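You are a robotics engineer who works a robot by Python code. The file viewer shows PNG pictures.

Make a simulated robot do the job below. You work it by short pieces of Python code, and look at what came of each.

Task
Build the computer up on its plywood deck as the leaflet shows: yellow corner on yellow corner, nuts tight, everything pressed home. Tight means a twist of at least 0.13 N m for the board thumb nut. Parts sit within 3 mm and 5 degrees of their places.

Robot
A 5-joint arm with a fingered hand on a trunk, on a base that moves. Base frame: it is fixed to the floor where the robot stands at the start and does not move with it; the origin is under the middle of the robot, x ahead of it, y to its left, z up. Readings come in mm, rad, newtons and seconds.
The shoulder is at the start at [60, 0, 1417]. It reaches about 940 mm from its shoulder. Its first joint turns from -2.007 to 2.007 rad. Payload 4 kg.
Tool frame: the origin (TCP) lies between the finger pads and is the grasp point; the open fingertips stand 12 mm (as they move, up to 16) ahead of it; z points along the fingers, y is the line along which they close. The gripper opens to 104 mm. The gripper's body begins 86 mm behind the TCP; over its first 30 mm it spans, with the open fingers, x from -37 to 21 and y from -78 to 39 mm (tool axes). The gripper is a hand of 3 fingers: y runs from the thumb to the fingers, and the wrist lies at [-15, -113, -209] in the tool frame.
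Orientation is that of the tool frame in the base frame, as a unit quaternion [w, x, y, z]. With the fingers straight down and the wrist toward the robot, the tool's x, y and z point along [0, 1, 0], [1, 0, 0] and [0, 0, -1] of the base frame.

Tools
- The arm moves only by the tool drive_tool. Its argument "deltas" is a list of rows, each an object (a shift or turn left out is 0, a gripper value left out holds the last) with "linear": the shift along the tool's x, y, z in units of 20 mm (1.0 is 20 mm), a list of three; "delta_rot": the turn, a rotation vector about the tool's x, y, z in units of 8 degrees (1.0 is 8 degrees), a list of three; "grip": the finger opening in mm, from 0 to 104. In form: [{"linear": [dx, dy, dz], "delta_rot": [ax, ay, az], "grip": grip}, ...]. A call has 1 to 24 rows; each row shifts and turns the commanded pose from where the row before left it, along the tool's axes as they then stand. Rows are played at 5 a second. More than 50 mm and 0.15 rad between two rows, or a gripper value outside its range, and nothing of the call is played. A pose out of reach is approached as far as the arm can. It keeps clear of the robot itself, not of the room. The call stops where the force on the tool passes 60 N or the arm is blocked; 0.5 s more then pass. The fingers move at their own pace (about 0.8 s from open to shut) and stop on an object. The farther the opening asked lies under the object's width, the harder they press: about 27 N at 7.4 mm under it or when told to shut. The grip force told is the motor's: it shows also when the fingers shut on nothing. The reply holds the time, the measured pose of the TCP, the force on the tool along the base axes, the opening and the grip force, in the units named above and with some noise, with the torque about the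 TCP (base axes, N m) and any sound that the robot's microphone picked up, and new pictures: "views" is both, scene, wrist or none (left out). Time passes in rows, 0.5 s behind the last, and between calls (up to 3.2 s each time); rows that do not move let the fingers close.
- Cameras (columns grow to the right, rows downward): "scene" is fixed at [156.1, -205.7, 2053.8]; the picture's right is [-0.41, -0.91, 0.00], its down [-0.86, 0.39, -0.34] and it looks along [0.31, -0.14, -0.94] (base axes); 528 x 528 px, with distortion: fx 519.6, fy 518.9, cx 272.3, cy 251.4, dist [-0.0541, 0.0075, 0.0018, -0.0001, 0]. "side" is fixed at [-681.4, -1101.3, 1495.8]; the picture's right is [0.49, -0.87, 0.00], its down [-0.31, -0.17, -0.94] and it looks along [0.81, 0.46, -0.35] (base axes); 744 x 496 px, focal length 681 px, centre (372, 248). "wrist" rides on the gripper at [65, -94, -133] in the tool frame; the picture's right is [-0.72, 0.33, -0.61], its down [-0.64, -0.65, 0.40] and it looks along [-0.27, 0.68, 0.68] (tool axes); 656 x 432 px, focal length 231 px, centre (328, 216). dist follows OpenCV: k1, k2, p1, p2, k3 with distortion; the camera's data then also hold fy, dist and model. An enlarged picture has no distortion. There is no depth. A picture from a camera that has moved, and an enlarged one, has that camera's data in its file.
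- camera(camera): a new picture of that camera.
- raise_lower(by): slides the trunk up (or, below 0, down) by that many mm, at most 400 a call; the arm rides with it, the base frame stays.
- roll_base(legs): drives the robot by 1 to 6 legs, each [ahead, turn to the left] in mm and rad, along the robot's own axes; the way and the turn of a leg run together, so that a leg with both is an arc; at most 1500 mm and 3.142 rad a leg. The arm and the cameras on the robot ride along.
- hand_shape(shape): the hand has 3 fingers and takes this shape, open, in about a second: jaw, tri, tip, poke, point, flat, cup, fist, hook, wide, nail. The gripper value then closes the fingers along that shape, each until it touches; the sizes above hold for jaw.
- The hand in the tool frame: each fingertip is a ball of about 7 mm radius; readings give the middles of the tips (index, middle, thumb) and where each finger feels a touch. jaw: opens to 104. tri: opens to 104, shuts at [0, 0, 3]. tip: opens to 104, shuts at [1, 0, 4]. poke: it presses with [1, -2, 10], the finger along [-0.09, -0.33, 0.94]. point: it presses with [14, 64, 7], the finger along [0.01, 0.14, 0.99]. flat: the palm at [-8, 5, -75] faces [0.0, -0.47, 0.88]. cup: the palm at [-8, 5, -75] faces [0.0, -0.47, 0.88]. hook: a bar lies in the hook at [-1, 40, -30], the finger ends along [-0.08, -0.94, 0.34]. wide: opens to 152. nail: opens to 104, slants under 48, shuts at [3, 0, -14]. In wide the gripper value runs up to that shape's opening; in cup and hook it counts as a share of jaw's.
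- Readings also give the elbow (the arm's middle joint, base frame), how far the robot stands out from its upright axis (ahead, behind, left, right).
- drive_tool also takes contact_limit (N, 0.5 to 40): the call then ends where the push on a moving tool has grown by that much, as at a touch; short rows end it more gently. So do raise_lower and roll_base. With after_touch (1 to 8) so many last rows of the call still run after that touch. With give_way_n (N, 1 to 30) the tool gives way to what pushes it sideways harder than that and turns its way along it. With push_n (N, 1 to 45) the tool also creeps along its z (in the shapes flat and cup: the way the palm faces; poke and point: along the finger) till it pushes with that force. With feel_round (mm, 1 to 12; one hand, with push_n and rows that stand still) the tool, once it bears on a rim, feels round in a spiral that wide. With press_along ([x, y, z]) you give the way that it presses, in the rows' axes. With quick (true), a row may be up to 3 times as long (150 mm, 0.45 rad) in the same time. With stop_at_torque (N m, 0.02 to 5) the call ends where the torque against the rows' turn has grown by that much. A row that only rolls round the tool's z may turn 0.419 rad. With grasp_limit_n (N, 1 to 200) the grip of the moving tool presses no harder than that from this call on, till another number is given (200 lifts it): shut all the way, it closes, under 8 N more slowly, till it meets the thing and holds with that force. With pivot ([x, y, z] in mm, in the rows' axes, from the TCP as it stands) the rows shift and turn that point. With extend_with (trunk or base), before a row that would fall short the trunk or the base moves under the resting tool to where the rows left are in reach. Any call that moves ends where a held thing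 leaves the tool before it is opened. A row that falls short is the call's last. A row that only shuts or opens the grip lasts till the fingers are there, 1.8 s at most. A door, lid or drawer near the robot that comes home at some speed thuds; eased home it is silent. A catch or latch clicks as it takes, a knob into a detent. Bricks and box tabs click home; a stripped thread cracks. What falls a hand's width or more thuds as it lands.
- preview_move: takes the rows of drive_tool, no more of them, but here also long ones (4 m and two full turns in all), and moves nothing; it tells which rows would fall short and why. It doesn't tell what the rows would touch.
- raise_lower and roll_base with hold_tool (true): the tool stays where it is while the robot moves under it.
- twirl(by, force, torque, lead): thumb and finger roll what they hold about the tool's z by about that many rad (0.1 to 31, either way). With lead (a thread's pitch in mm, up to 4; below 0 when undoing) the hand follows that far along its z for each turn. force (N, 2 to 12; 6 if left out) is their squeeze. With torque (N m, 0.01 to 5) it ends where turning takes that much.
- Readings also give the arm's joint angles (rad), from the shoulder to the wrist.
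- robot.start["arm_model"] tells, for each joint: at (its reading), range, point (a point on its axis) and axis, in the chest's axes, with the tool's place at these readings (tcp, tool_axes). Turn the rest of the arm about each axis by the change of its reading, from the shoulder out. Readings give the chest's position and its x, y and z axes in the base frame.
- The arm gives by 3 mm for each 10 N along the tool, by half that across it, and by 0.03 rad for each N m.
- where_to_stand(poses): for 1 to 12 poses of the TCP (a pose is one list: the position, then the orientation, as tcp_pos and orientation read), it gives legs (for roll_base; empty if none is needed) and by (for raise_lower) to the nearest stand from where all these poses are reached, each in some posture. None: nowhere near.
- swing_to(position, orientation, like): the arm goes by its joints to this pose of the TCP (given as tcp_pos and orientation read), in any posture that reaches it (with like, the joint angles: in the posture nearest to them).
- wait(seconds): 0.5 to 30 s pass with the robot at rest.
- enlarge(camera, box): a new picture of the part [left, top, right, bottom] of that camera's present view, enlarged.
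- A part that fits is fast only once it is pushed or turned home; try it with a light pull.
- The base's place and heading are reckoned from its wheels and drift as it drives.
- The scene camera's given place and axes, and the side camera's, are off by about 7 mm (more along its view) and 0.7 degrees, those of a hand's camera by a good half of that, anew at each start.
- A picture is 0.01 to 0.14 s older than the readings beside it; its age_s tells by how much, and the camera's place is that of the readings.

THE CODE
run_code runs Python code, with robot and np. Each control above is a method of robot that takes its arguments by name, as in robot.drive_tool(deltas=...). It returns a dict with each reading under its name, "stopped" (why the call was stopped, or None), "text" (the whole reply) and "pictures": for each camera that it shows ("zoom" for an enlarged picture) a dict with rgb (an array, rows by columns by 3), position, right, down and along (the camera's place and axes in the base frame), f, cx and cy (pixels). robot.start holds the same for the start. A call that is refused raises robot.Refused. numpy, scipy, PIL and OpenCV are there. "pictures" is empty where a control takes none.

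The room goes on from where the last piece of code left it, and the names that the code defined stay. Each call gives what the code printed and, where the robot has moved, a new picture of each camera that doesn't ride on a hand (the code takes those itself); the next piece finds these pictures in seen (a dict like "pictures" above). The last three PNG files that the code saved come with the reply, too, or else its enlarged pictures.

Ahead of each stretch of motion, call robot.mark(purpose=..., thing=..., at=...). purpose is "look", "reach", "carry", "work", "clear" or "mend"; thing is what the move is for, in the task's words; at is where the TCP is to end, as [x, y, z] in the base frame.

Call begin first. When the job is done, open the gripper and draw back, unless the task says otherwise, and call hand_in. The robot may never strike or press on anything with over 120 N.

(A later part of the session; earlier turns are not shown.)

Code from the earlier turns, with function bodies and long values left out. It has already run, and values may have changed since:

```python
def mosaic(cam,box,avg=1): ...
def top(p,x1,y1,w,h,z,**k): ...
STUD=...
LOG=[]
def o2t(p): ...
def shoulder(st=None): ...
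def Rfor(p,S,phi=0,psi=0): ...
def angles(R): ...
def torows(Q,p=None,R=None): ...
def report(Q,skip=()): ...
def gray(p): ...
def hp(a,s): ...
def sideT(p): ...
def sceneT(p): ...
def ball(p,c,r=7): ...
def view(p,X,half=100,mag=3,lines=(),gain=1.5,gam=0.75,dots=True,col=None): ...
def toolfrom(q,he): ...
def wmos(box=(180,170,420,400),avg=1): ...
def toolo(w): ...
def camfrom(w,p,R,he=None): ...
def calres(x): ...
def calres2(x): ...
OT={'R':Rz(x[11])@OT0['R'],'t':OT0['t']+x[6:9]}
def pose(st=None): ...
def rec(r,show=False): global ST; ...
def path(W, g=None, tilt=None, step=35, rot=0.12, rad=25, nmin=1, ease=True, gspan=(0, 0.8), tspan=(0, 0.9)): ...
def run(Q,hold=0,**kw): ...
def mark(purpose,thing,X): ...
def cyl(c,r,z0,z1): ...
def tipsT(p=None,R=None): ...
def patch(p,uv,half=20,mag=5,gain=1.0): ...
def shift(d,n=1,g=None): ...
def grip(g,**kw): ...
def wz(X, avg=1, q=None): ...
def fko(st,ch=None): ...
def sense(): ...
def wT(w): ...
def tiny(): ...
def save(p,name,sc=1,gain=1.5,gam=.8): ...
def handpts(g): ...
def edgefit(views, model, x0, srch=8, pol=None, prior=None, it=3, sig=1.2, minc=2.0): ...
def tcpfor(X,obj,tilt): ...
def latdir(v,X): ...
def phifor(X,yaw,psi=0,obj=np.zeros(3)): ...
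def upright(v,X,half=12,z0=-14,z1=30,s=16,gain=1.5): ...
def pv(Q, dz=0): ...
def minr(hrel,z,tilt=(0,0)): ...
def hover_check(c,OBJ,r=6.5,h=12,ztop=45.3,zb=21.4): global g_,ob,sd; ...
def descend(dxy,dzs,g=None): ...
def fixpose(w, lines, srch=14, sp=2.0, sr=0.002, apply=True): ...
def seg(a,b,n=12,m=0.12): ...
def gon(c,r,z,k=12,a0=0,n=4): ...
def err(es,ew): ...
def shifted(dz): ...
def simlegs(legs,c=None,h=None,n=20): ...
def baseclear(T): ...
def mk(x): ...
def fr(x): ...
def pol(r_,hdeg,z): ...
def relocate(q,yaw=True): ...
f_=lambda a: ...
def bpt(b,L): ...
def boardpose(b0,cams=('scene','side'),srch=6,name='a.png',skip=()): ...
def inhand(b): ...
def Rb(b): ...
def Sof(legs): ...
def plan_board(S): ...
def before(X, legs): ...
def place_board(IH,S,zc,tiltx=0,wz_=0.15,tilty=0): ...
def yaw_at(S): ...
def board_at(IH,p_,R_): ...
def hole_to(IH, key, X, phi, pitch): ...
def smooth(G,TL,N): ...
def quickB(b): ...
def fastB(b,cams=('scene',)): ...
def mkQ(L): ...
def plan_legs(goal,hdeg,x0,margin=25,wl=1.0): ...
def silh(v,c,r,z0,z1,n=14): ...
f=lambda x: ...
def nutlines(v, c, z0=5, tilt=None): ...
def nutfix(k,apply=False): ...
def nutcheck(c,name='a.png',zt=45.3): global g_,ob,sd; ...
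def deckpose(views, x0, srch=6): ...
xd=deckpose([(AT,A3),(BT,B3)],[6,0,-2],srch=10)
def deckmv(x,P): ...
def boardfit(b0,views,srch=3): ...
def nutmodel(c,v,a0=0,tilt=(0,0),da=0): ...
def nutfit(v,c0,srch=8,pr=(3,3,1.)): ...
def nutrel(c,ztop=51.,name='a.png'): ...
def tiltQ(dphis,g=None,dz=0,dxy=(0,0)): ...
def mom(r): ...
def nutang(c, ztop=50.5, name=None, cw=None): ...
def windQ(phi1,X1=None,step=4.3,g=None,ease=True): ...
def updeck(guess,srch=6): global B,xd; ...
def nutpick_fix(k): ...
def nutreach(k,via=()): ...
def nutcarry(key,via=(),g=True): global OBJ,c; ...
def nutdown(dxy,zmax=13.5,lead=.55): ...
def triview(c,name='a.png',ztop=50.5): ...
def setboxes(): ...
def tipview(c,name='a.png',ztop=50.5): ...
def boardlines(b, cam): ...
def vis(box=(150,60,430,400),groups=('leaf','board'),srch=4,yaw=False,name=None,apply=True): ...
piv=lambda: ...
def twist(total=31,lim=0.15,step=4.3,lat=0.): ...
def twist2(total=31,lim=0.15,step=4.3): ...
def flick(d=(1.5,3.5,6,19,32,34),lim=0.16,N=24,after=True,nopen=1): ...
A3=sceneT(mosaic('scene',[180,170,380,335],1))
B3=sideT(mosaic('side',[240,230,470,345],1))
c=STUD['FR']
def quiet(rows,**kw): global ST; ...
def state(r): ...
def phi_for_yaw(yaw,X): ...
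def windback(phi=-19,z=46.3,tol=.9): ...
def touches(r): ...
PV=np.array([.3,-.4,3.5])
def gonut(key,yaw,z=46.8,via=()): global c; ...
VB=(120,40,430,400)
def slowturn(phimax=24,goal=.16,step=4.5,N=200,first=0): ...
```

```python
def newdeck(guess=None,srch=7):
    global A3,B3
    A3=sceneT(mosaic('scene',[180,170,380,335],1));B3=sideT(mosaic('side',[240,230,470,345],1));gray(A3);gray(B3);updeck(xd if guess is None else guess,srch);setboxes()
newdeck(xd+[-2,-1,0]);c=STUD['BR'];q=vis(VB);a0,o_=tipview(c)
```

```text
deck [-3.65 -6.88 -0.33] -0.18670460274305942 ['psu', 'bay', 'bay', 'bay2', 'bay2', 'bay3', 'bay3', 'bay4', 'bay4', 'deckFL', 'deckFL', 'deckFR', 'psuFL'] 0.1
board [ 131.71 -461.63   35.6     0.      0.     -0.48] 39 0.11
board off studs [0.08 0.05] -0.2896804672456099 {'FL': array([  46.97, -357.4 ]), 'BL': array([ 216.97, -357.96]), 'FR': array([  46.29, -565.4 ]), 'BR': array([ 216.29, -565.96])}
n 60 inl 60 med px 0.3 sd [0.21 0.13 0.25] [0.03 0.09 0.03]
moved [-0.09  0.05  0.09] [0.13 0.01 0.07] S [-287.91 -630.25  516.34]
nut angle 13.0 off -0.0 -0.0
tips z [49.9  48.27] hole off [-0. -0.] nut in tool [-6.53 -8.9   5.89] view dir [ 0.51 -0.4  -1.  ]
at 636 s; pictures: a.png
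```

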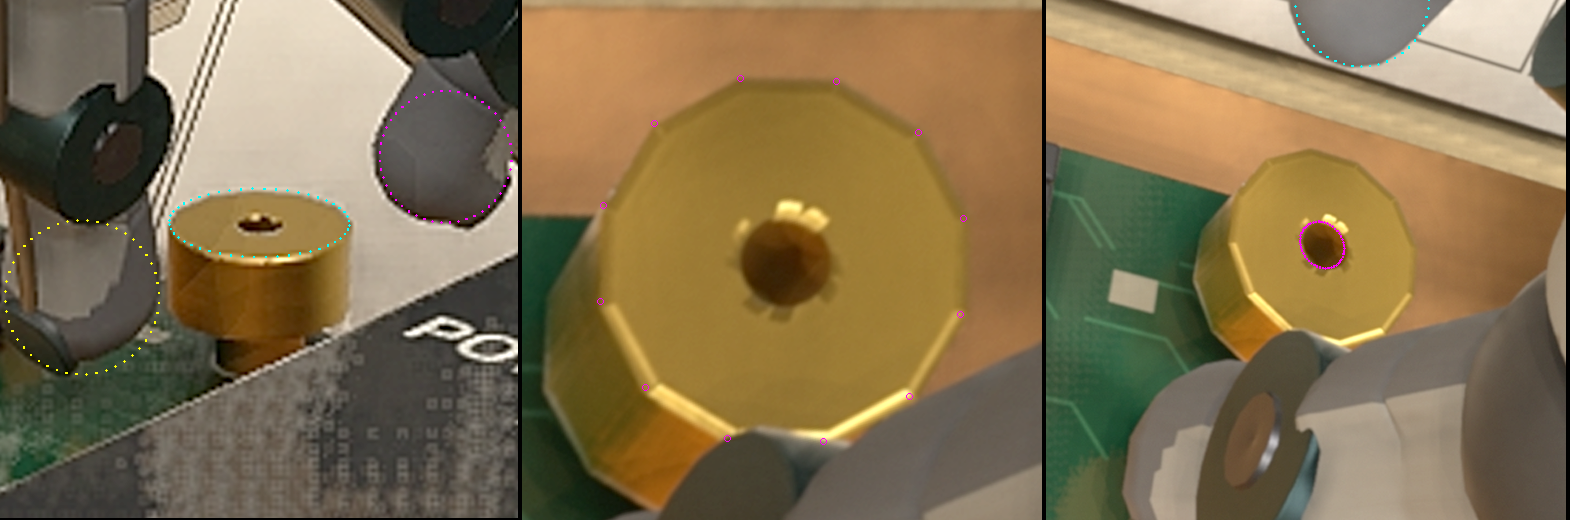

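```python
def windQ(phi1,X1=None,step=4.3,g=None,ease=True,psi1=None,xfast=1.):
    p0,R0=pose();S=shoulder();a0=angles(R0)[1:];dR=Rfor(p0,S,*a0).T@R0;X0_=p0+R0@PV;X1=X0_ if X1 is None else np.array(X1,float)
    d=phi1-np.degrees(a0[0]);dp=0 if psi1 is None else np.radians(psi1)-a0[1];n=max(2,int(np.ceil(abs(d)/step+(.9 if ease else 0))));w=np.ones(n)
    if ease and n>2: w[0]=.6;w[-1]=.5
    Q=[]
    for k in np.cumsum(w)/w.sum():
        t_=(a0[0]+np.radians(d*k),a0[1]+dp*k);p_=tcpfor(X0_+min(1,k*xfast)*(X1-X0_),dR@PV,t_);Q.append((p_,Rfor(p_,S,*t_)@dR,g))
    return Q
PSI=-3.;PV=np.array([.8,-.5,2.9])
def phi_for_yaw(yaw,X): return np.degrees(phifor(X,np.radians(yaw),np.radians(PSI),PV))
def windback(phi=-19,z=47.,tol=.9,**k):
    X=np.r_[c,z]
    r=run(windQ(phi,X,step=4.2,psi1=PSI,**k),hold=1);mom(r);q=vis(VB);d_=X-piv();print('pivot off',-d_)
    if np.linalg.norm(d_)>tol: run(shift(d_*.8,1),hold=1);q=vis(VB);print('pivot off',piv()-X)
def slowturn(phimax=24,goal=.16,step=4.5,N=200,first=0):
    r=quiet([{'grip':0.}],grasp_limit_n=N);hist=[];tx0=[]
    while True:
        mz,fl,l,tx=state(r);hist.append(mz);T_=touches(r)
        if r['stopped'] or T_ is None or T_[0] is None or T_[2] is None: why='lost';break
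        ph=np.degrees(angles(pose()[1])[1]);print('      touch',T_[0],T_[2])
        if fl>6.5 or fl<-3.3 and len(hist)>2 or fl<-5.5 or not -4.2<r['fingertips'][2][0]<3.5: why='drift';break
        if len(hist)>2 and np.mean(hist[-2:])>=goal: why='tight';break
        if len(hist)>3 and max(hist)>.1 and mz<max(hist)-.085: why='slipped';break
        if ph>phimax-1.5: why='range';break
        n=4 if len(hist)<=first else 2;d=min(step*n/2,phimax-ph)
        r=quiet(torows(tiltQ(d*np.arange(1,n+1)/n,dxy=np.clip(.18*(fl-(2.2 if len(hist)>1 else .5)),-.6,.5)*l[:2])))
    r=quiet([{'grip':22.}]);state(r);sense();print(why);return why,hist
mark('mend','board thumb nut',np.r_[c,50])
windback(phi_for_yaw(-77+120,np.r_[c,47]),47.1,g=26.,xfast=5)
a0,o_=tipview(c)
```

```text
T [ 212.25 -566.33   47.48] ypp [ 43.41 -32.6   -2.3 ] F [1.05 0.39 0.1 ] gap 26.4 gf 0.1
   M [ 0.02 -0.03 -0.01] tips [0.2, 19.6, 4.5] [0.4, -20.9, 3.1] pivot [ 212.58 -567.24   44.58]
n 62 inl 62 med px 0.38 sd [0.04 0.11 0.16] [0.01 0.04 0.02]
moved [1.61 0.31 0.73] [0.1  0.1  0.14] S [-286.45 -629.8   517.27]
pivot off [-2.1  -0.98 -1.79]
T [ 216.62 -564.45   50.76] ypp [ 43.41 -32.59  -2.52] F [-0.3   0.56  0.1 ] gap 26.4 gf 0.2
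n 61 inl 61 med px 0.35 sd [0.04 0.12 0.16] [0.01 0.04 0.02]
moved [-1.41 -0.47 -2.04] [0.04 0.28 0.14] S [-287.76 -630.25  515.22]
pivot off [-0.74  0.14 -1.28]
nut angle 15.0 off -0.8 -0.0
tips z [45.68 44.98] hole off [ 0.45 -0.19] nut in tool [-0.33  0.15  3.09] view dir [ 2.44 -0.42 -1.  ]
at 640 s; pictures: scene, side, a.png
```

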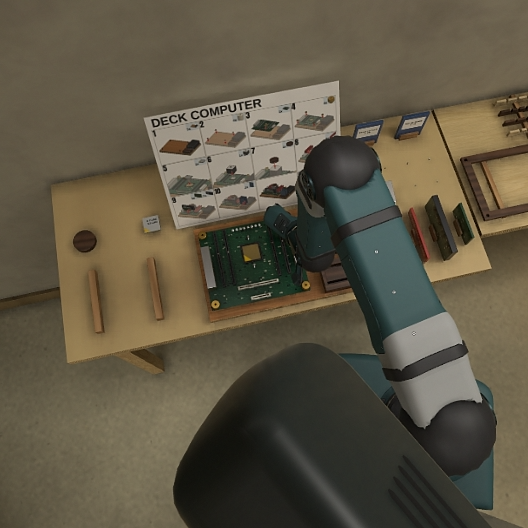

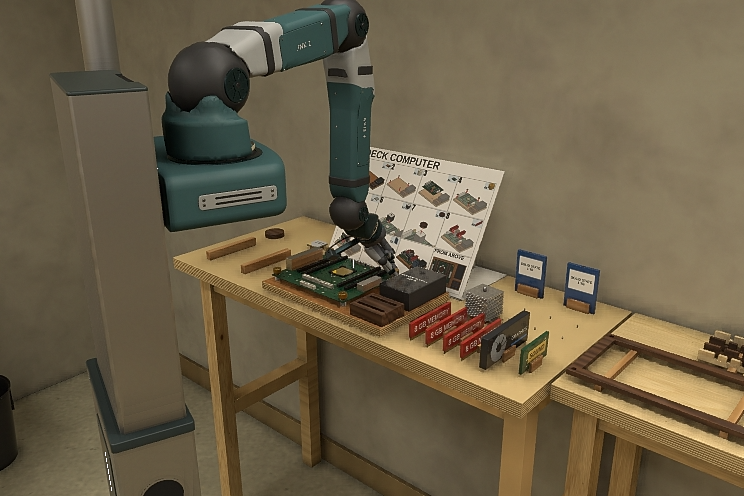

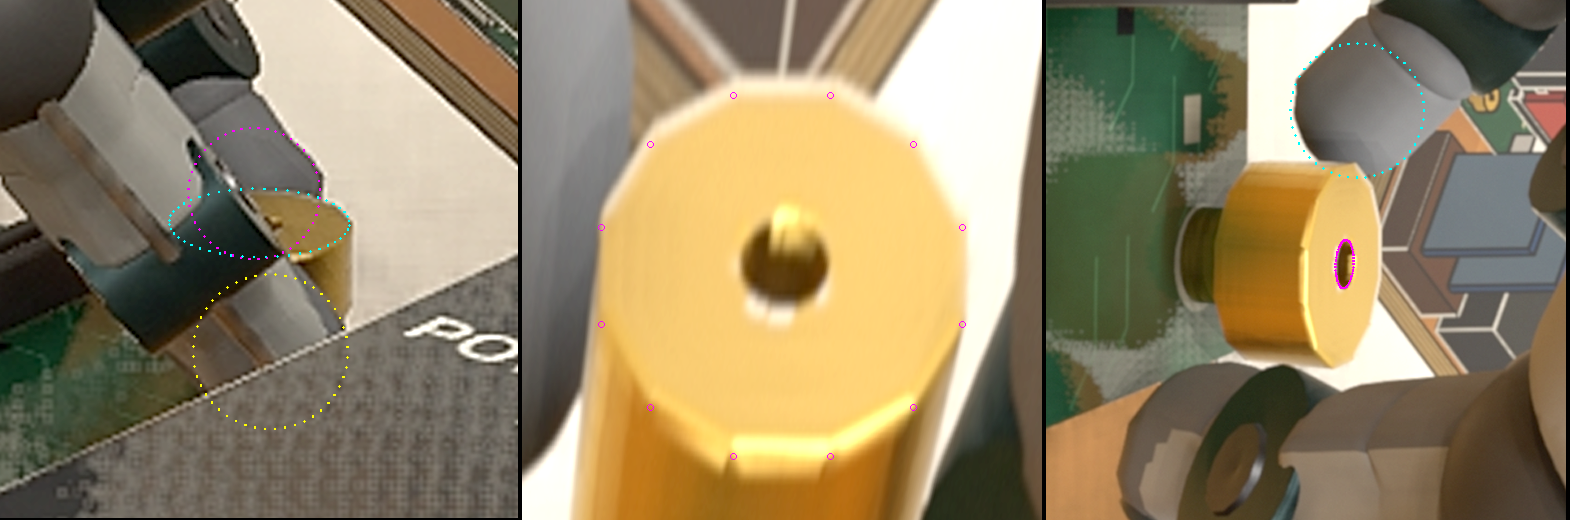

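```python
run(shift([.8,-.3,1.0],1));q=vis(VB);print('pivot off',piv()-np.r_[c,47.1])
mark('work','board thumb nut',pose()[0])
why=slowturn(phimax=12,goal=.155,step=4.8,first=1)
q=vis(VB);a0,o_=tipview(c)
```

```text
T [ 215.1  -565.96   48.6 ] ypp [ 43.29 -32.49  -2.37] F [ 0.48 -0.42  0.8 ] gap 26.4 gf 0.1
n 61 inl 61 med px 0.35 sd [0.04 0.12 0.16] [0.01 0.04 0.02]
moved [1.02 1.16 1.19] [0.07 0.11 0.24] S [-286.84 -629.11  516.41]
pivot off [ 0.15  0.25 -0.21]
t 641.4 yaw/phi [ 43.4 -32.6] Mz -0.011 Mc -0.01 F lat/along/z [-1.9  0.2  0.6] idx [1.4, 10.9, 3.8] thb [-1.8, -13.9, 2.9] gf 26.6 
      touch [1.0, 8.5, 3.6] [-0.1, -9.9, 2.5]
t 642.7 yaw/phi [ 34.4 -22.9] Mz 0.119 Mc 0.03 F lat/along/z [-1.7  0.4 -1.3] idx [1.4, 10.9, 3.8] thb [-3.1, -14.1, 2.7] gf 26.5 
      touch [-0.2, 8.6, 4.9] [-1.7, -10.0, 2.5]
t 643.4 yaw/phi [ 29.2 -18.3] Mz 0.17 Mc 0.02 F lat/along/z [1.  2.1 1.1] idx [1.4, 10.9, 3.8] thb [-3.6, -15.3, 2.5] gf 27.0 
      touch [-0.6, 8.3, 4.6] [-1.4, -9.6, 2.3]
t 644.0 yaw/phi [ 23.6 -13.5] Mz 0.141 Mc -0.02 F lat/along/z [ 1.1  2.  -0.2] idx [1.4, 10.9, 3.8] thb [-2.0, -15.0, 3.5] gf 27.5 
      touch [0.5, 8.4, 3.5] [-1.5, -9.4, 1.2]
t 645.3 yaw/phi [ 23.3 -13.4] Mz -0.01 Mc 0.02 F lat/along/z [ 0.2 -0.5  0.3] idx [0.2, 17.6, 4.5] thb [-0.4, -19.6, 4.1] gf 0.1 
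tight
n 53 inl 52 med px 0.34 sd [0.07 0.12 0.17] [0.03 0.04 0.02]
moved [ 0.19 -0.76  0.2 ] [0.14 0.13 0.18] S [-286.68 -629.92  516.61]
nut angle 5.0 off -0.4 -0.0
tips z [47.03 45.87] hole off [ 0.2  -0.28] nut in tool [ 2.39 -0.95  3.86] view dir [ 1.22 -0.47 -1.  ]
at 645 s; pictures: scene, side, a.png
```

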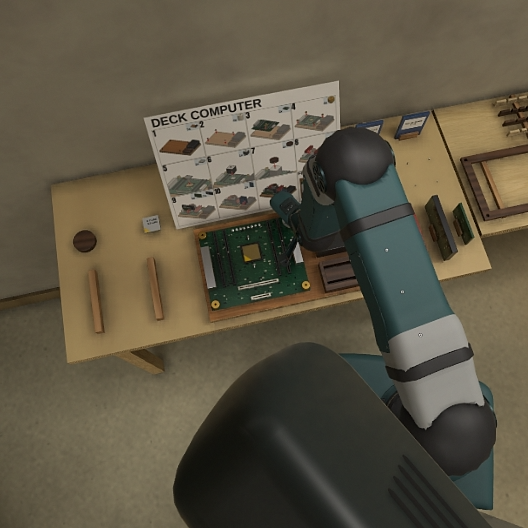

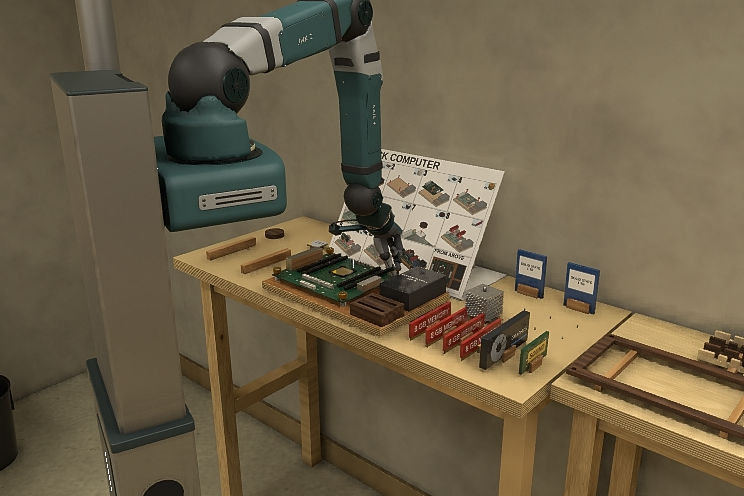

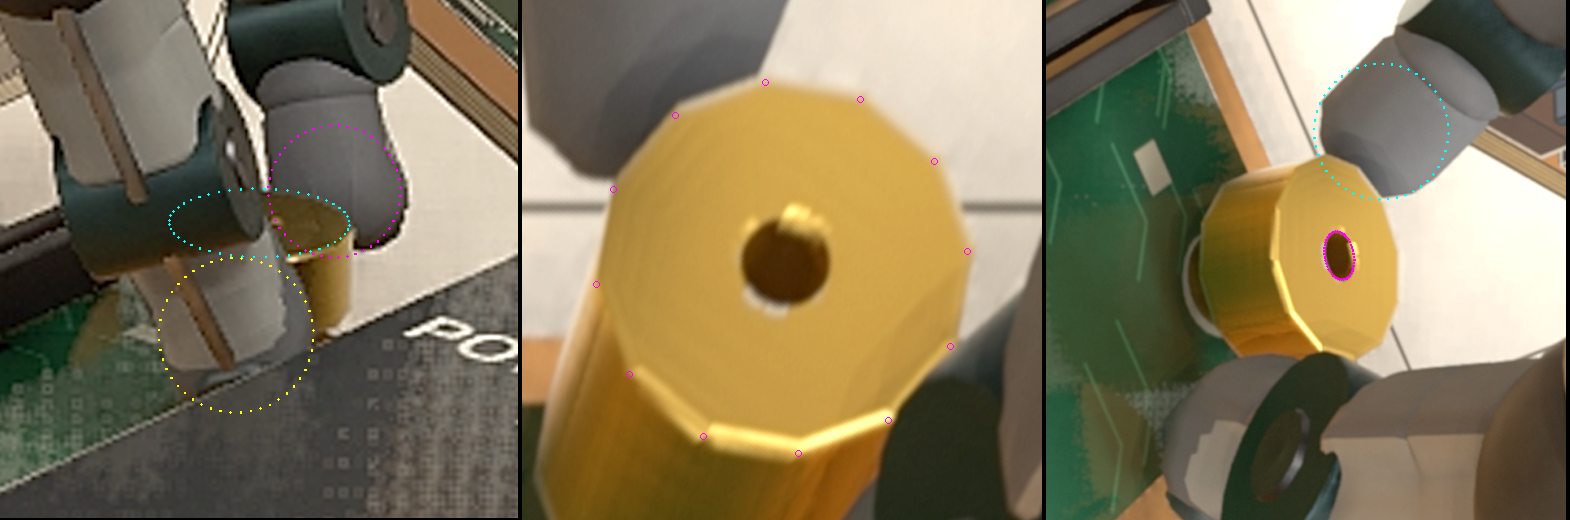

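```python
import inspect
print(c,STUD,pose()[0],np.degrees(angles(pose()[1])),ST['finger_gap'])
sense();q=vis(VB,name='w.png')
print(tipview(c))
A3=sceneT(mosaic('scene',[180,170,380,335],1))
top(A3,260,-320,400,260,45,s=4,name='b.png',grid=20)
```

```text
[ 216.29 -565.96] {'FL': array([  46.97, -357.4 ]), 'BL': array([ 216.97, -357.96]), 'FR': array([  46.29, -565.4 ]), 'BR': array([ 216.29, -565.96])} [ 217.74 -567.25   50.65] [ 23.26 -13.45  -2.59] 21.8
n 53 inl 52 med px 0.33 sd [0.07 0.12 0.17] [0.03 0.05 0.02]
moved [-0.  0. -0.] [0.14 0.13 0.18] S [-286.68 -629.91  516.61]
nut angle 5.0 off -0.4 -0.0
tips z [47.03 45.87] hole off [ 0.21 -0.29] nut in tool [ 2.37 -0.94  3.87] view dir [ 1.22 -0.47 -1.  ]
(np.float64(5.0), array([ 0.21, -0.29]))
at 645 s; pictures: w.png, a.png, b.png
```

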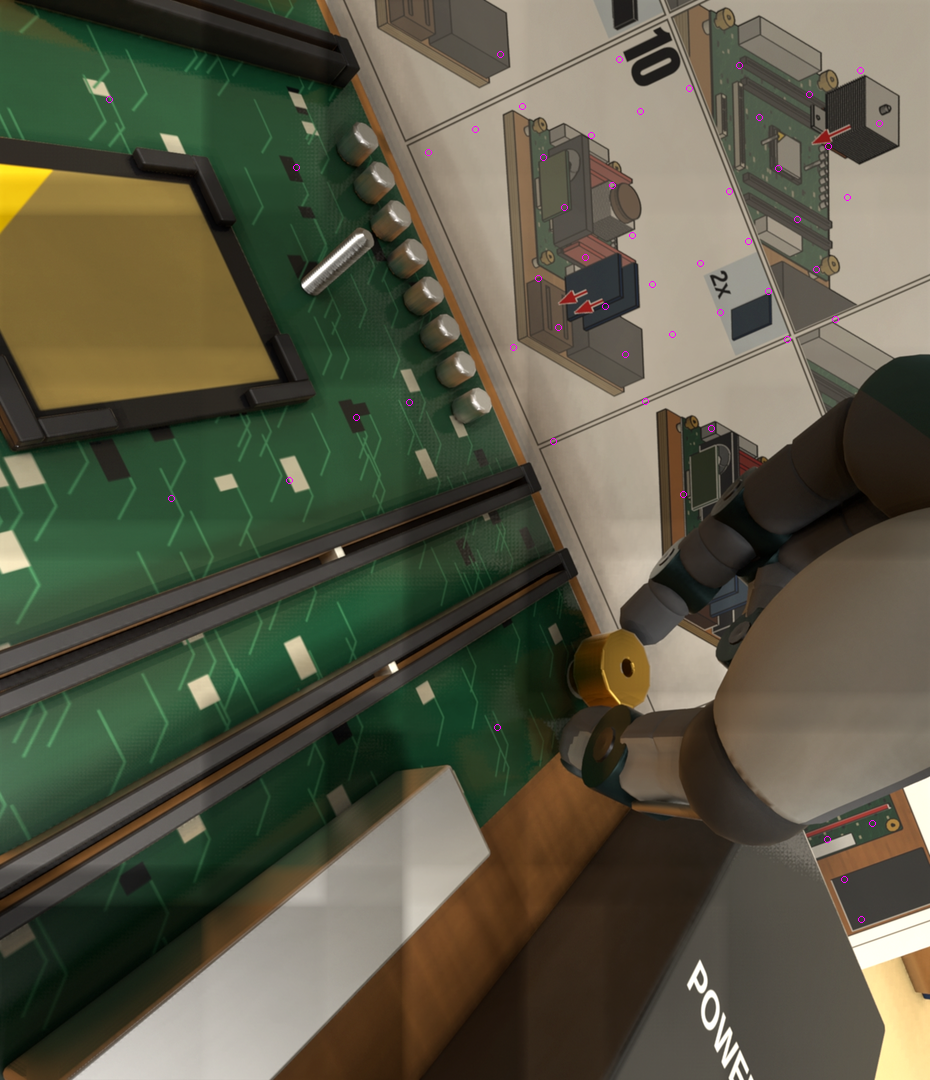

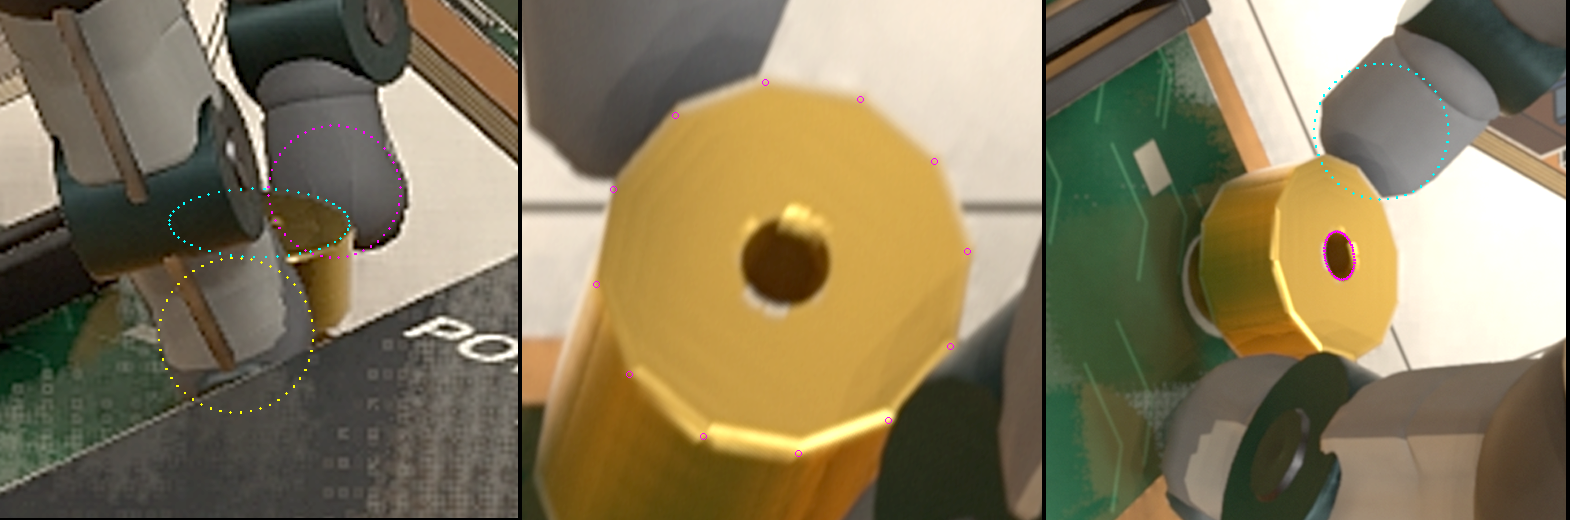

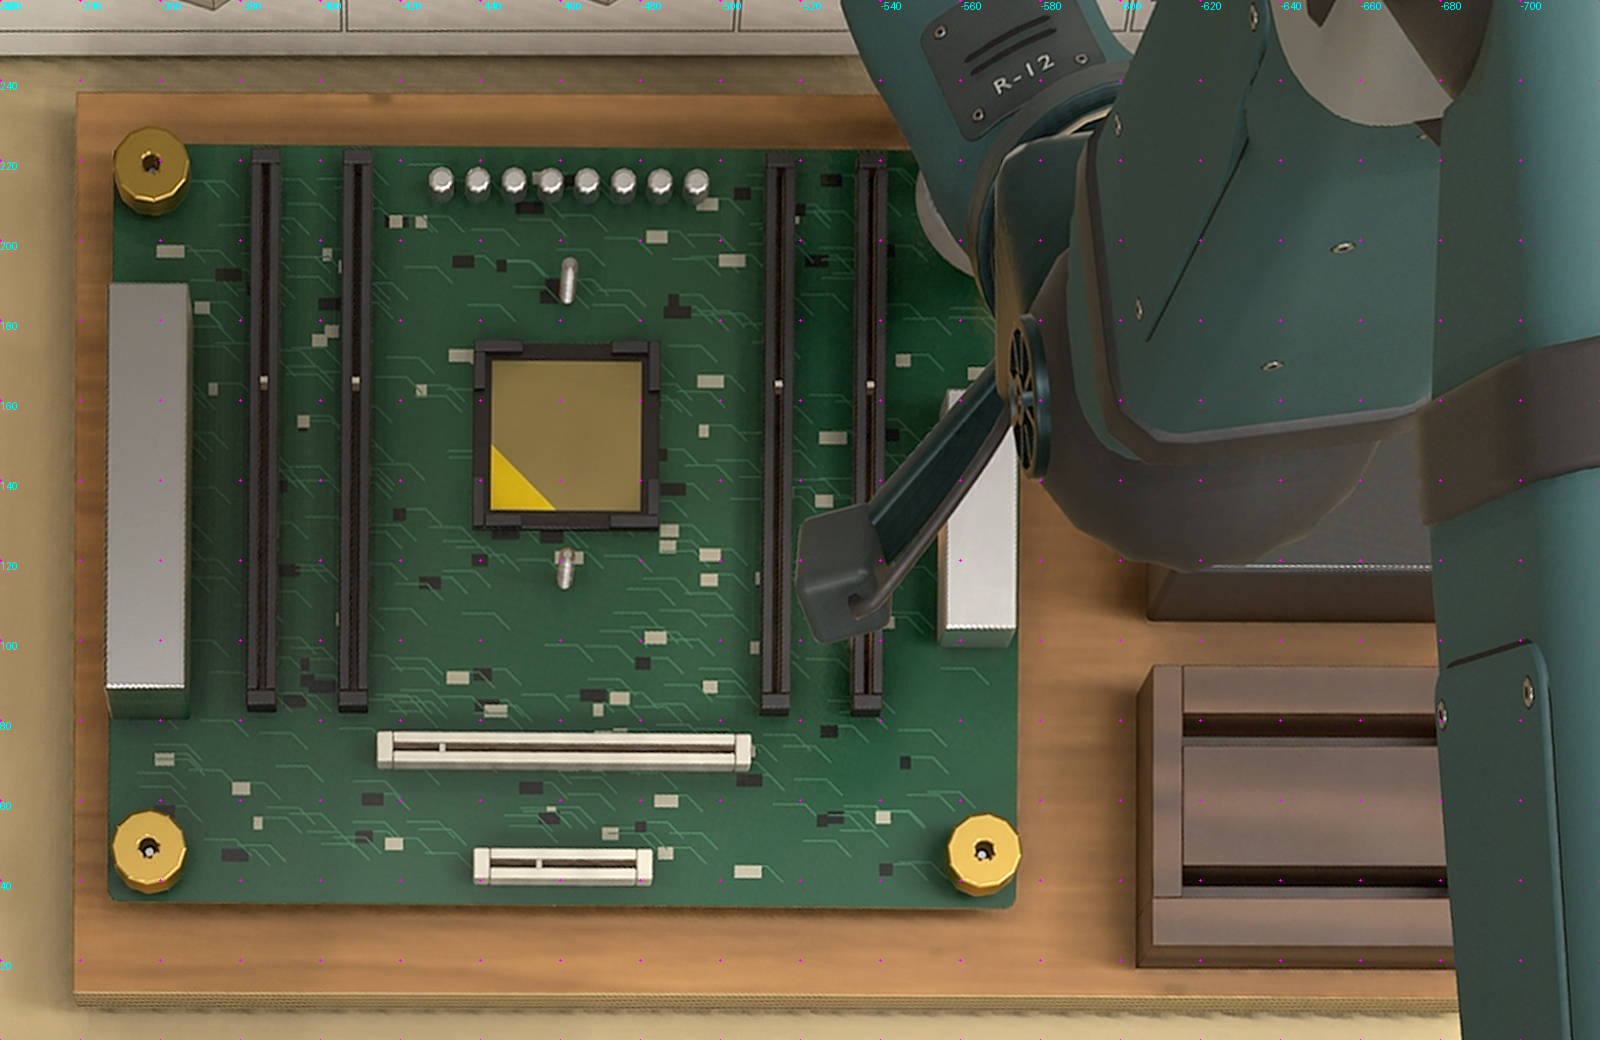

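```python
X=np.r_[c,47];ph=phi_for_yaw(35,X);print(ph)
Q=windQ(ph,np.r_[c,47.1],step=4.2,psi1=PSI);report(Q);print(pv(Q))
mark('work','board thumb nut',tcpfor(X,PV,(np.radians(ph),np.radians(PSI))))
windback(ph,47.1);print(tipview(c))
```

```text
-23.90081177482046
rows 4 clear (-5.3, 'board', 0, 3) | q (array([-0.49,  1.2 ,  1.91, -0.81, -0.6 ]), array([-0.47,  1.22,  1.93, -0.7 , -0.41]), 463)
every row is in reach
T [ 216.27 -564.83   50.31] ypp [ 35.04 -23.79  -3.06] F [ 0.28 -1.57  0.8 ] gap 21.7 gf 0.1
   M [0.01 0.01 0.04] tips [0.2, 17.6, 4.5] [-0.4, -19.6, 4.1] pivot [ 216.24 -565.38   47.31]
n 52 inl 52 med px 0.37 sd [0.05 0.1  0.21] [0.02 0.05 0.02]
moved [-0.83 -0.3  -0.54] [0.02 0.17 0.17] S [-287.49 -630.16  516.07]
pivot off [-0.87  0.28 -0.33]
T [ 216.28 -566.03   50.39] ypp [ 34.92 -23.76  -3.  ] F [ 0.28  0.15 -0.3 ] gap 21.7 gf 0.2
n 52 inl 52 med px 0.33 sd [0.06 0.11 0.21] [0.02 0.05 0.02]
moved [ 0.24  0.98 -0.08] [0.1  0.16 0.19] S [-287.24 -629.23  516.  ]
pivot off [0.2  0.35 0.21]
nut angle 5.0 off -0.6 -0.0
tips z [47.04 45.69] hole off [ 0.27 -0.14] nut in tool [ 0.79 -0.77  3.99] view dir [ 1.73 -0.46 -1.  ]
(np.float64(5.0), array([ 0.27, -0.14]))
at 647 s; pictures: scene, side, a.png
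```

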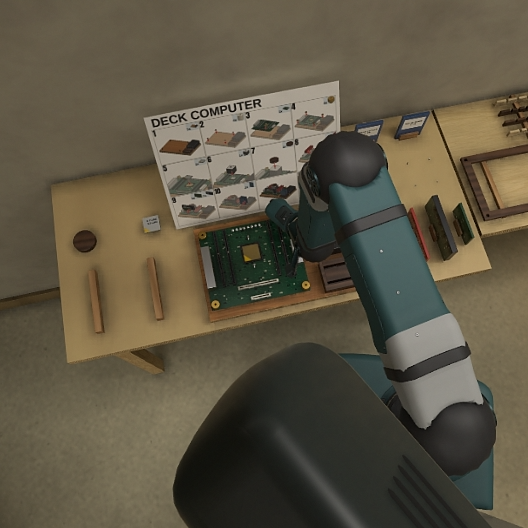

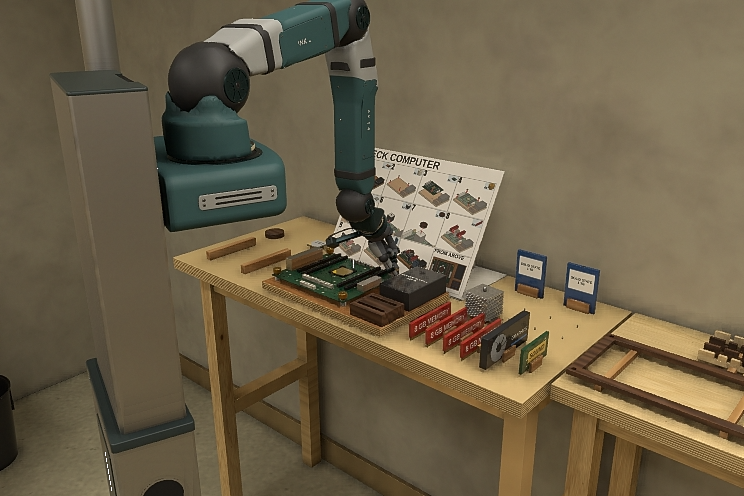

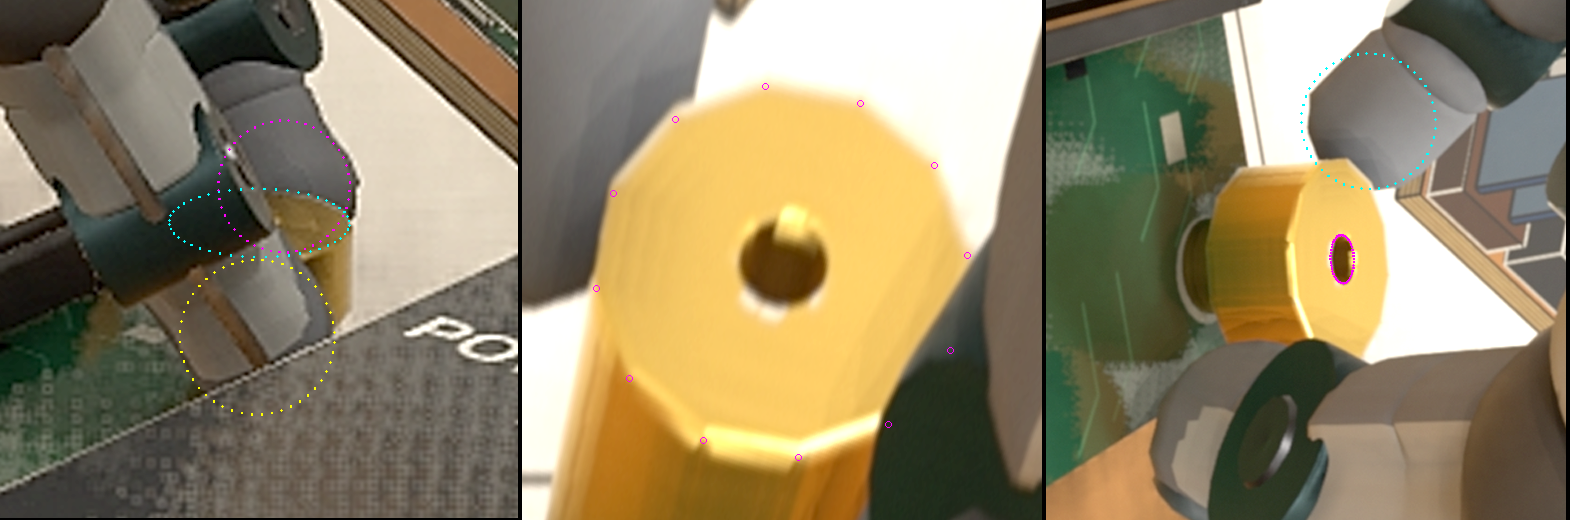

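```python
why,hist=slowturn(4,goal=.165,step=4.6,first=1);print(hist)
q=vis(VB);print(tipview(c))
```

```text
t 648.5 yaw/phi [ 35.  -23.8] Mz 0.04 Mc -0.01 F lat/along/z [-0.7 -0.3  0.8] idx [0.4, 11.3, 3.9] thb [-0.9, -14.0, 1.4] gf 27.4 
      touch [-0.6, 8.3, 4.1] [0.1, -10.2, 2.6]
t 649.7 yaw/phi [ 24.5 -14.4] Mz 0.091 Mc -0.01 F lat/along/z [2.  0.4 0.1] idx [0.4, 11.3, 3.9] thb [-2.9, -13.5, 1.6] gf 27.1 
      touch [-0.2, 7.4, 3.9] [-1.9, -9.9, 1.7]
t 650.5 yaw/phi [18.9 -9.9] Mz 0.1 Mc -0.02 F lat/along/z [ 1.4 -0.4 -0.7] idx [0.4, 11.3, 3.9] thb [-4.2, -13.5, 1.7] gf 26.9 
      touch [-0.5, 8.5, 3.7] [-2.6, -10.2, 1.5]
t 651.8 yaw/phi [ 18.8 -10. ] Mz 0.0 Mc -0.06 F lat/along/z [ 0.3  0.2 -0.9] idx [0.6, 18.1, 4.6] thb [-0.9, -20.1, 2.6] gf 0.1 
drift
[np.float64(0.039902303759165314), np.float64(0.09070217426707454), np.float64(0.1003442101927866)]
n 49 inl 49 med px 0.32 sd [0.1  0.11 0.27] [0.03 0.07 0.02]
moved [-0.08 -0.55 -0.14] [0.13 0.16 0.19] S [-287.35 -629.79  515.85]
nut angle 3.0 off -0.4 -0.0
tips z [46.72 46.82] hole off [ 0.15 -0.24] nut in tool [ 0.87 -1.22  3.89] view dir [ 1.12 -0.49 -1.  ]
(np.float64(3.0), array([ 0.15, -0.24]))
at 652 s; pictures: scene, side, a.png
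```

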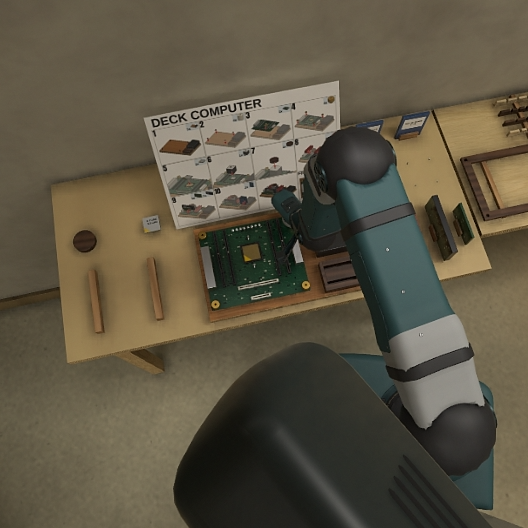

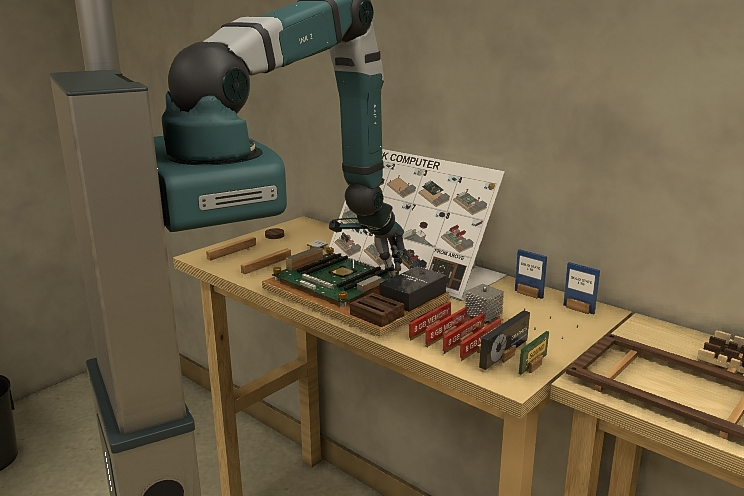

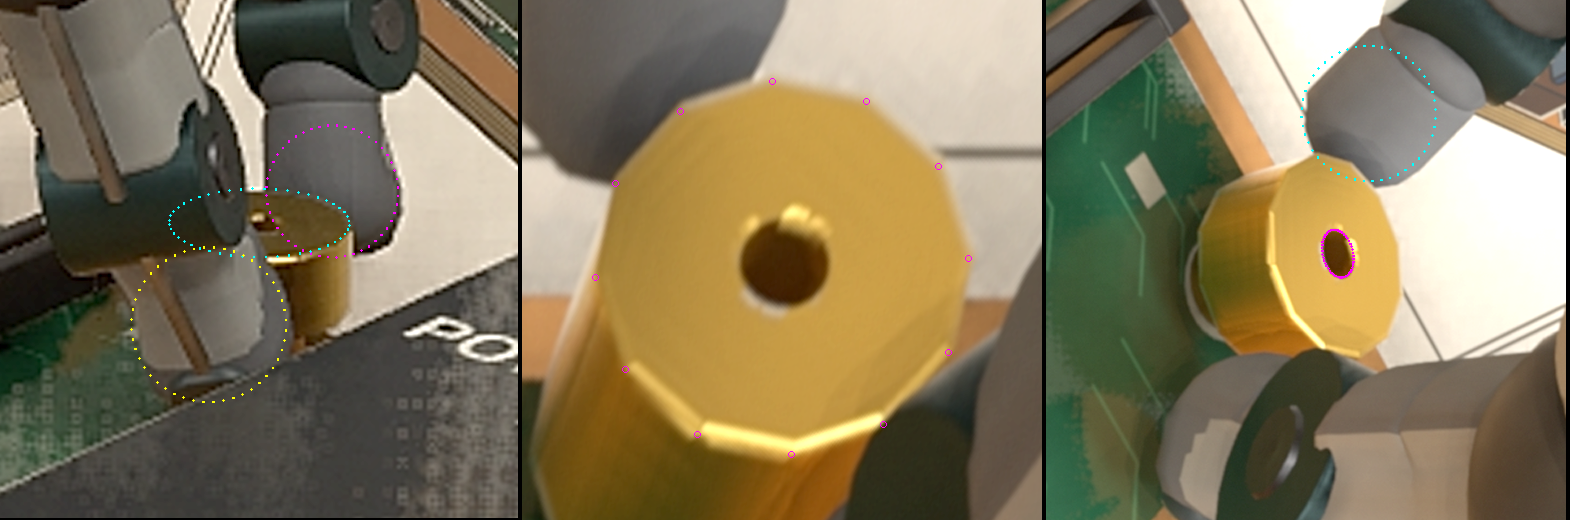

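```python
for r in LOG:
    if r['time_s']>575 and r['grip_force']>15 and 'o' not in r or (r['time_s']>575 and r['grip_force']>15):
        p_,R_=fko(r);p_=o2t(p_);R_=OT['R']@R_
        F=OT['R']@np.array(r['force']);M=OT['R']@np.array(r['moment']);y=np.r_[R_[:2,1],0];y/=np.linalg.norm(y);l=np.array([-y[1],y[0],0]);t=r['fingertips']
        M=M-np.cross(R_@PV,F)/1000;T_=touches(r)
        print(r['time_s'],(p_+R_@PV).round(1),np.degrees(angles(R_)).round(1),'Mz',M[2].round(3),np.round([F@l,F@y,F[2]],1),t[0],t[2],T_[0] if T_ else None,T_[2] if T_ else None)
```

```text
579.1 [  50.4 -564.9   46.3] [ 38.  -21.3   0.1] Mz 0.05 [-0.6 -0.1 -0.5] [2.2, 11.0, 2.6] [0.3, -13.9, 2.3] [0.8, 8.7, 2.5] [1.1, -9.0, 1.4]
580.5 [  49.6 -565.3   46.4] [ 32.2 -16.6   0. ] Mz 0.06 [1.  1.4 0.2] [2.2, 11.0, 2.6] [-1.4, -14.7, 2.2] [2.0, 8.3, 3.6] [-0.6, -9.5, 2.0]
581.2 [  49.7 -565.2   46.9] [ 25.3 -11.5   0. ] Mz 0.091 [ 0.8  2.1 -0.9] [2.2, 11.0, 2.6] [-1.4, -14.7, 2.2] [0.6, 8.9, 2.0] [-0.2, -9.0, 2.1]
581.9 [  50.3 -564.8   47.1] [18.2 -6.5  0.1] Mz 0.081 [ 0.5  2.4 -0.9] [2.6, 12.7, 3.6] [-0.1, -14.0, 1.8] [1.2, 9.5, 2.9] [1.1, -9.0, 2.3]
582.6 [  49.9 -565.5   46.9] [10.8 -1.6  0. ] Mz 0.102 [1.  2.7 0.3] [2.6, 12.7, 3.6] [-0.1, -14.0, 1.8] [1.1, 9.1, 3.1] [0.8, -9.2, 2.2]
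583.3 [  49.8 -565.7   47. ] [3.3 3.3 0.1] Mz 0.092 [ 0.1  1.6 -0.3] [2.6, 12.7, 3.6] [1.2, -13.1, 1.1] [1.0, 8.8, 3.0] [2.3, -8.8, 1.6]
584.1 [  49.8 -565.8   47.1] [-4.3  8.4  0.2] Mz 0.143 [ 2.6  1.2 -1.2] [2.6, 12.7, 3.6] [1.2, -13.1, 1.1] [1.0, 8.4, 2.6] [1.7, -8.6, 2.2]
584.8 [  49.5 -565.7   47. ] [-11.   13.4   0.2] Mz 0.141 [ 3.7 -0.8 -1. ] [2.6, 12.7, 3.6] [1.3, -13.1, 2.2] [1.5, 8.9, 3.0] [1.5, -8.8, 2.1]
585.5 [  49.1 -566.7   47.2] [-17.5  18.5   0.2] Mz 0.134 [ 5.2  0.7 -0.4] [2.6, 12.7, 3.6] [1.7, -13.9, 2.5] [1.3, 9.2, 3.7] [3.1, -9.0, 1.6]
591.1 [  50.3 -565.5   46.9] [18.2 -6.6 -0. ] Mz -0.101 [-2.  -0.3 -0.2] [0.1, 13.0, 3.4] [1.5, -13.9, 3.5] [1.4, 9.3, 3.5] [1.1, -8.5, 3.2]
592.0 [  50.1 -565.2   46.7] [11.4 -2.   0.2] Mz -0.02 [ 0.1 -0.8  0.2] [0.1, 13.0, 3.4] [1.1, -13.7, 3.2] [0.9, 9.7, 3.9] [0.0, -8.2, 3.0]
592.8 [  50.3 -565.1   46.6] [ 4.6  2.5 -0.1] Mz -0.038 [2.6 0.6 0.2] [1.2, 13.3, 3.9] [-1.2, -13.6, 2.0] [0.9, 9.0, 4.0] [-1.0, -9.3, 2.9]
593.6 [  50.4 -564.8   46.7] [-1.9  6.9 -0. ] Mz 0.002 [4.3 0.1 0.3] [1.3, 11.9, 4.1] [-2.1, -12.7, 1.7] [1.4, 9.4, 4.3] [-1.7, -9.4, 1.5]
594.4 [  51.2 -564.4   47.2] [-8.2 11.5 -0. ] Mz 0.03 [ 1.3 -0.6  0.8] [1.3, 11.9, 4.1] [-2.9, -12.8, 2.5] [0.8, 8.2, 4.3] [-3.1, -9.3, 2.1]
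598.0 [  50.7 -566.5   46.7] [18.4 -6.8  0.4] Mz -0.044 [-5.9 -1.  -0.4] [0.7, 12.9, 2.0] [-0.9, -14.9, 1.3] [1.3, 10.5, 2.5] [0.8, -9.7, 2.5]
598.9 [  50.1 -567.3   45.5] [11.4 -2.3  0.1] Mz 0.006 [-9.2  1.  -0.5] [1.4, 12.2, 2.8] [-3.1, -11.8, 2.6] [1.7, 8.5, 2.5] [-1.2, -7.5, 1.9]
605.3 [  50.3 -565.1   46.9] [-10.3  12.9   0.2] Mz 0.074 [0.4 2.4 0.2] [0.7, 11.2, 4.2] [-1.3, -13.8, 1.6] [0.9, 9.1, 4.1] [0.8, -9.2, 1.5]
606.1 [  50.  -563.8   46.7] [-15.4  17.1   0.1] Mz 0.042 [ 0.6  1.3 -0.8] [0.7, 11.2, 4.2] [-2.2, -13.6, 1.5] [0.4, 8.7, 3.9] [-1.0, -9.2, 1.7]
606.8 [  50.2 -564.3   47.4] [-20.4  21.3   0.3] Mz 0.097 [2.  3.1 1.3] [0.7, 11.2, 4.2] [-3.1, -13.7, 2.0] [0.3, 9.2, 4.1] [-1.4, -9.4, 2.3]
607.6 [  51.1 -564.6   47.4] [-24.8  25.6   0.2] Mz 0.158 [1.9 3.4 2.8] [0.7, 11.2, 4.2] [-3.1, -13.7, 2.0] [-0.2, 9.2, 3.0] [-0.1, -9.4, 3.0]
608.3 [  49.6 -564.9   47.2] [-28.5  29.5   0.3] Mz 0.16 [3.2 3.8 1.1] [0.8, 12.9, 3.9] [-1.7, -13.1, 1.7] [0.3, 9.0, 3.5] [0.0, -9.4, 3.3]
609.1 [  49.9 -565.1   47.1] [-32.1  34.    0.2] Mz 0.159 [2.5 3.4 1.2] [0.8, 12.9, 3.9] [-0.7, -12.9, 2.6] [-0.5, 9.0, 3.3] [0.1, -8.9, 3.0]
616.7 [ 220.6 -563.1   46.5] [17.4 -8.1  0.1] Mz 0.02 [-1.   1.  -0.1] [1.2, 11.8, 3.7] [-1.0, -13.5, 1.8] [0.6, 8.3, 4.0] [-0.1, -9.1, 2.6]
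617.5 [ 219.9 -562.7   46.7] [11.  -3.6  0.2] Mz 0.0 [-0.9  1.2 -0.2] [1.2, 11.8, 3.7] [-1.0, -13.5, 1.8] [0.3, 9.4, 4.1] [-0.4, -9.9, 1.9]
619.0 [ 218.7 -562.6   46.7] [ 4.7  0.8 -0. ] Mz 0.051 [-1.8  2.5 -2. ] [1.2, 11.8, 3.7] [-1.0, -13.5, 1.8] [0.0, 9.6, 3.5] [-0.2, -9.5, 2.8]
619.6 [ 220.  -561.8   47.7] [-1.9  5.5 -0.2] Mz 0.072 [-1.3  2.2 -3. ] [1.2, 11.8, 3.7] [-2.0, -14.9, 1.7] [-0.1, 8.4, 4.4] [-1.7, -8.6, 2.1]
620.3 [ 221.1 -562.    48.2] [-8.2 10.1 -0.2] Mz 0.044 [-0.9  3.4 -2.6] [1.2, 11.8, 3.7] [-2.0, -14.9, 1.7] [-0.6, 8.8, 3.5] [-0.8, -9.2, 1.2]
621.0 [ 219.3 -562.1   46.7] [-14.1  14.6   0. ] Mz 0.081 [-2.4  1.5 -1.4] [0.1, 12.0, 3.8] [-1.4, -13.7, 2.7] [-0.6, 8.3, 3.6] [0.1, -9.7, 3.0]
628.1 [ 220.9 -563.2   46.8] [ 33.6 -21.   -0.3] Mz 0.039 [-1.1  1.1 -0.2] [0.5, 12.1, 3.1] [-0.5, -14.2, 1.8] [0.1, 8.0, 2.4] [0.4, -10.5, 2.5]
629.4 [ 220.3 -562.    46.6] [ 22.5 -11.8  -0.2] Mz 0.07 [-0.2 -0.6 -0.1] [1.4, 11.0, 3.1] [-3.0, -13.8, 1.5] [-0.2, 7.2, 2.8] [-1.1, -9.6, 2.4]
630.6 [ 220.2 -562.8   46.7] [ 9.9 -2.8 -0. ] Mz 0.131 [-1.2  2.  -0.4] [0.7, 11.9, 3.2] [-1.4, -13.7, 1.9] [0.2, 9.1, 2.5] [0.7, -10.2, 2.0]
631.3 [ 219.8 -563.7   46.9] [ 2.8  2.  -0.1] Mz 0.112 [-0.6  2.8 -2.3] [0.7, 11.9, 3.2] [-1.4, -13.7, 1.9] [0.3, 7.5, 3.2] [1.3, -10.6, 2.0]
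632.1 [ 220.7 -562.7   47.1] [-3.5  6.6 -0.2] Mz 0.141 [-2.   1.8 -1.7] [1.5, 12.5, 2.9] [-1.4, -13.7, 1.9] [1.0, 8.2, 3.2] [1.3, -10.3, 2.1]
632.8 [ 220.9 -563.3   47. ] [-9.8 11.2 -0.2] Mz 0.12 [-3.6  1.  -0.3] [1.5, 12.5, 2.9] [0.1, -14.0, 1.8] [1.3, 8.2, 3.0] [1.2, -10.1, 3.1]
641.4 [ 216.3 -565.3   46.3] [ 43.4 -32.6  -2.5] Mz -0.011 [-1.9  0.2  0.6] [1.4, 10.9, 3.8] [-1.8, -13.9, 2.9] [1.0, 8.5, 3.6] [-0.1, -9.9, 2.5]
642.7 [ 216.3 -564.6   46.4] [ 34.4 -22.9  -2.5] Mz 0.119 [-1.7  0.4 -1.3] [1.4, 10.9, 3.8] [-3.1, -14.1, 2.7] [-0.2, 8.6, 4.9] [-1.7, -10.0, 2.5]
643.4 [ 216.  -565.9   45.8] [ 29.2 -18.3  -2.6] Mz 0.17 [1.  2.1 1.1] [1.4, 10.9, 3.8] [-3.6, -15.3, 2.5] [-0.6, 8.3, 4.6] [-1.4, -9.6, 2.3]
644.0 [ 216.1 -565.1   46.2] [ 23.6 -13.5  -2.6] Mz 0.141 [ 1.1  2.  -0.2] [1.4, 10.9, 3.8] [-2.0, -15.0, 3.5] [0.5, 8.4, 3.5] [-1.5, -9.4, 1.2]
648.5 [ 216.8 -565.1   46.8] [ 35.  -23.8  -3.1] Mz 0.04 [-0.7 -0.3  0.8] [0.4, 11.3, 3.9] [-0.9, -14.0, 1.4] [-0.6, 8.3, 4.1] [0.1, -10.2, 2.6]
649.7 [ 215.7 -565.5   46. ] [ 24.5 -14.4  -2.9] Mz 0.091 [2.  0.4 0.1] [0.4, 11.3, 3.9] [-2.9, -13.5, 1.6] [-0.2, 7.4, 3.9] [-1.9, -9.9, 1.7]
650.5 [ 216.8 -564.3   47.2] [18.9 -9.9 -3.2] Mz 0.1 [ 1.4 -0.4 -0.7] [0.4, 11.3, 3.9] [-4.2, -13.5, 1.7] [-0.5, 8.5, 3.7] [-2.6, -10.2, 1.5]
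at 652 s; pictures: none, as the robot has not moved
```

```python
newdeck()
def gonut(key,yaw,z=47.,via=(),g=22):
    global c
    c=STUD[key];X=np.r_[c,z];ph=phi_for_yaw(yaw,X);t_=(np.radians(ph),np.radians(PSI));G=tcpfor(X,PV,t_);p0,R0=pose();print('phi',ph)
    mark('reach','board thumb nut',G)
    Q=path([p0+[0,0,36]]+list(via)+[G+[0,0,36],G+[0,0,16]],g=None,tilt=t_,step=36,rot=.135,rad=22,tspan=(.08,.8));report(Q[1:]);print(pv(Q))
    run(Q,hold=1);q=vis(VB);print('pivot off',piv()-X)
    return X
X=gonut('BL',50);print(tipview(c))
```

```text
deck [-3.64 -6.88 -0.32] -0.18361881935329064 ['psu', 'bay', 'bay2', 'bay2', 'bay3', 'bay3', 'bay4', 'deckFL', 'deckFL', 'deckFR'] 0.1
board [ 131.71 -461.63   35.6     0.      0.     -0.48] 39 0.13
board off studs [0.08 0.04] -0.2941518143103906 {'FL': array([  46.97, -357.4 ]), 'BL': array([ 216.97, -357.95]), 'FR': array([  46.3, -565.4]), 'BR': array([ 216.3 , -565.95])}
phi -18.3090099404135
rows 8 clear (11.9, 'board', 0, 7) | q (array([-0.85,  1.09,  1.73, -0.64, -0.48]), array([-0.51,  1.2 ,  1.97, -0.54, -0.28]), 507)
every row is in reach
T [ 216.26 -356.77   64.21] ypp [ 50.28 -18.24  -2.65] F [ 0.11  0.53 -0.2 ] gap 20.6 gf 0.1
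n 14 inl 14 med px 0.23 sd [0.73 1.15 1.29] [0.14 0.33 0.23]
moved [0.47 0.19 1.03] [0.12 0.31 0.12] S [-286.44 -629.33  516.88]
pivot off [-0.35  0.99 15.21]
nut angle 4.0 off 0.4 -0.0
tips z [61.52 61.6 ] hole off [ 0.9  -0.02] nut in tool [ 4.25 -1.21 18.5 ] view dir [ 1.3   0.06 -1.  ]
(np.float64(4.0), array([ 0.9 , -0.02]))
at 654 s; pictures: scene, side, a.png
```

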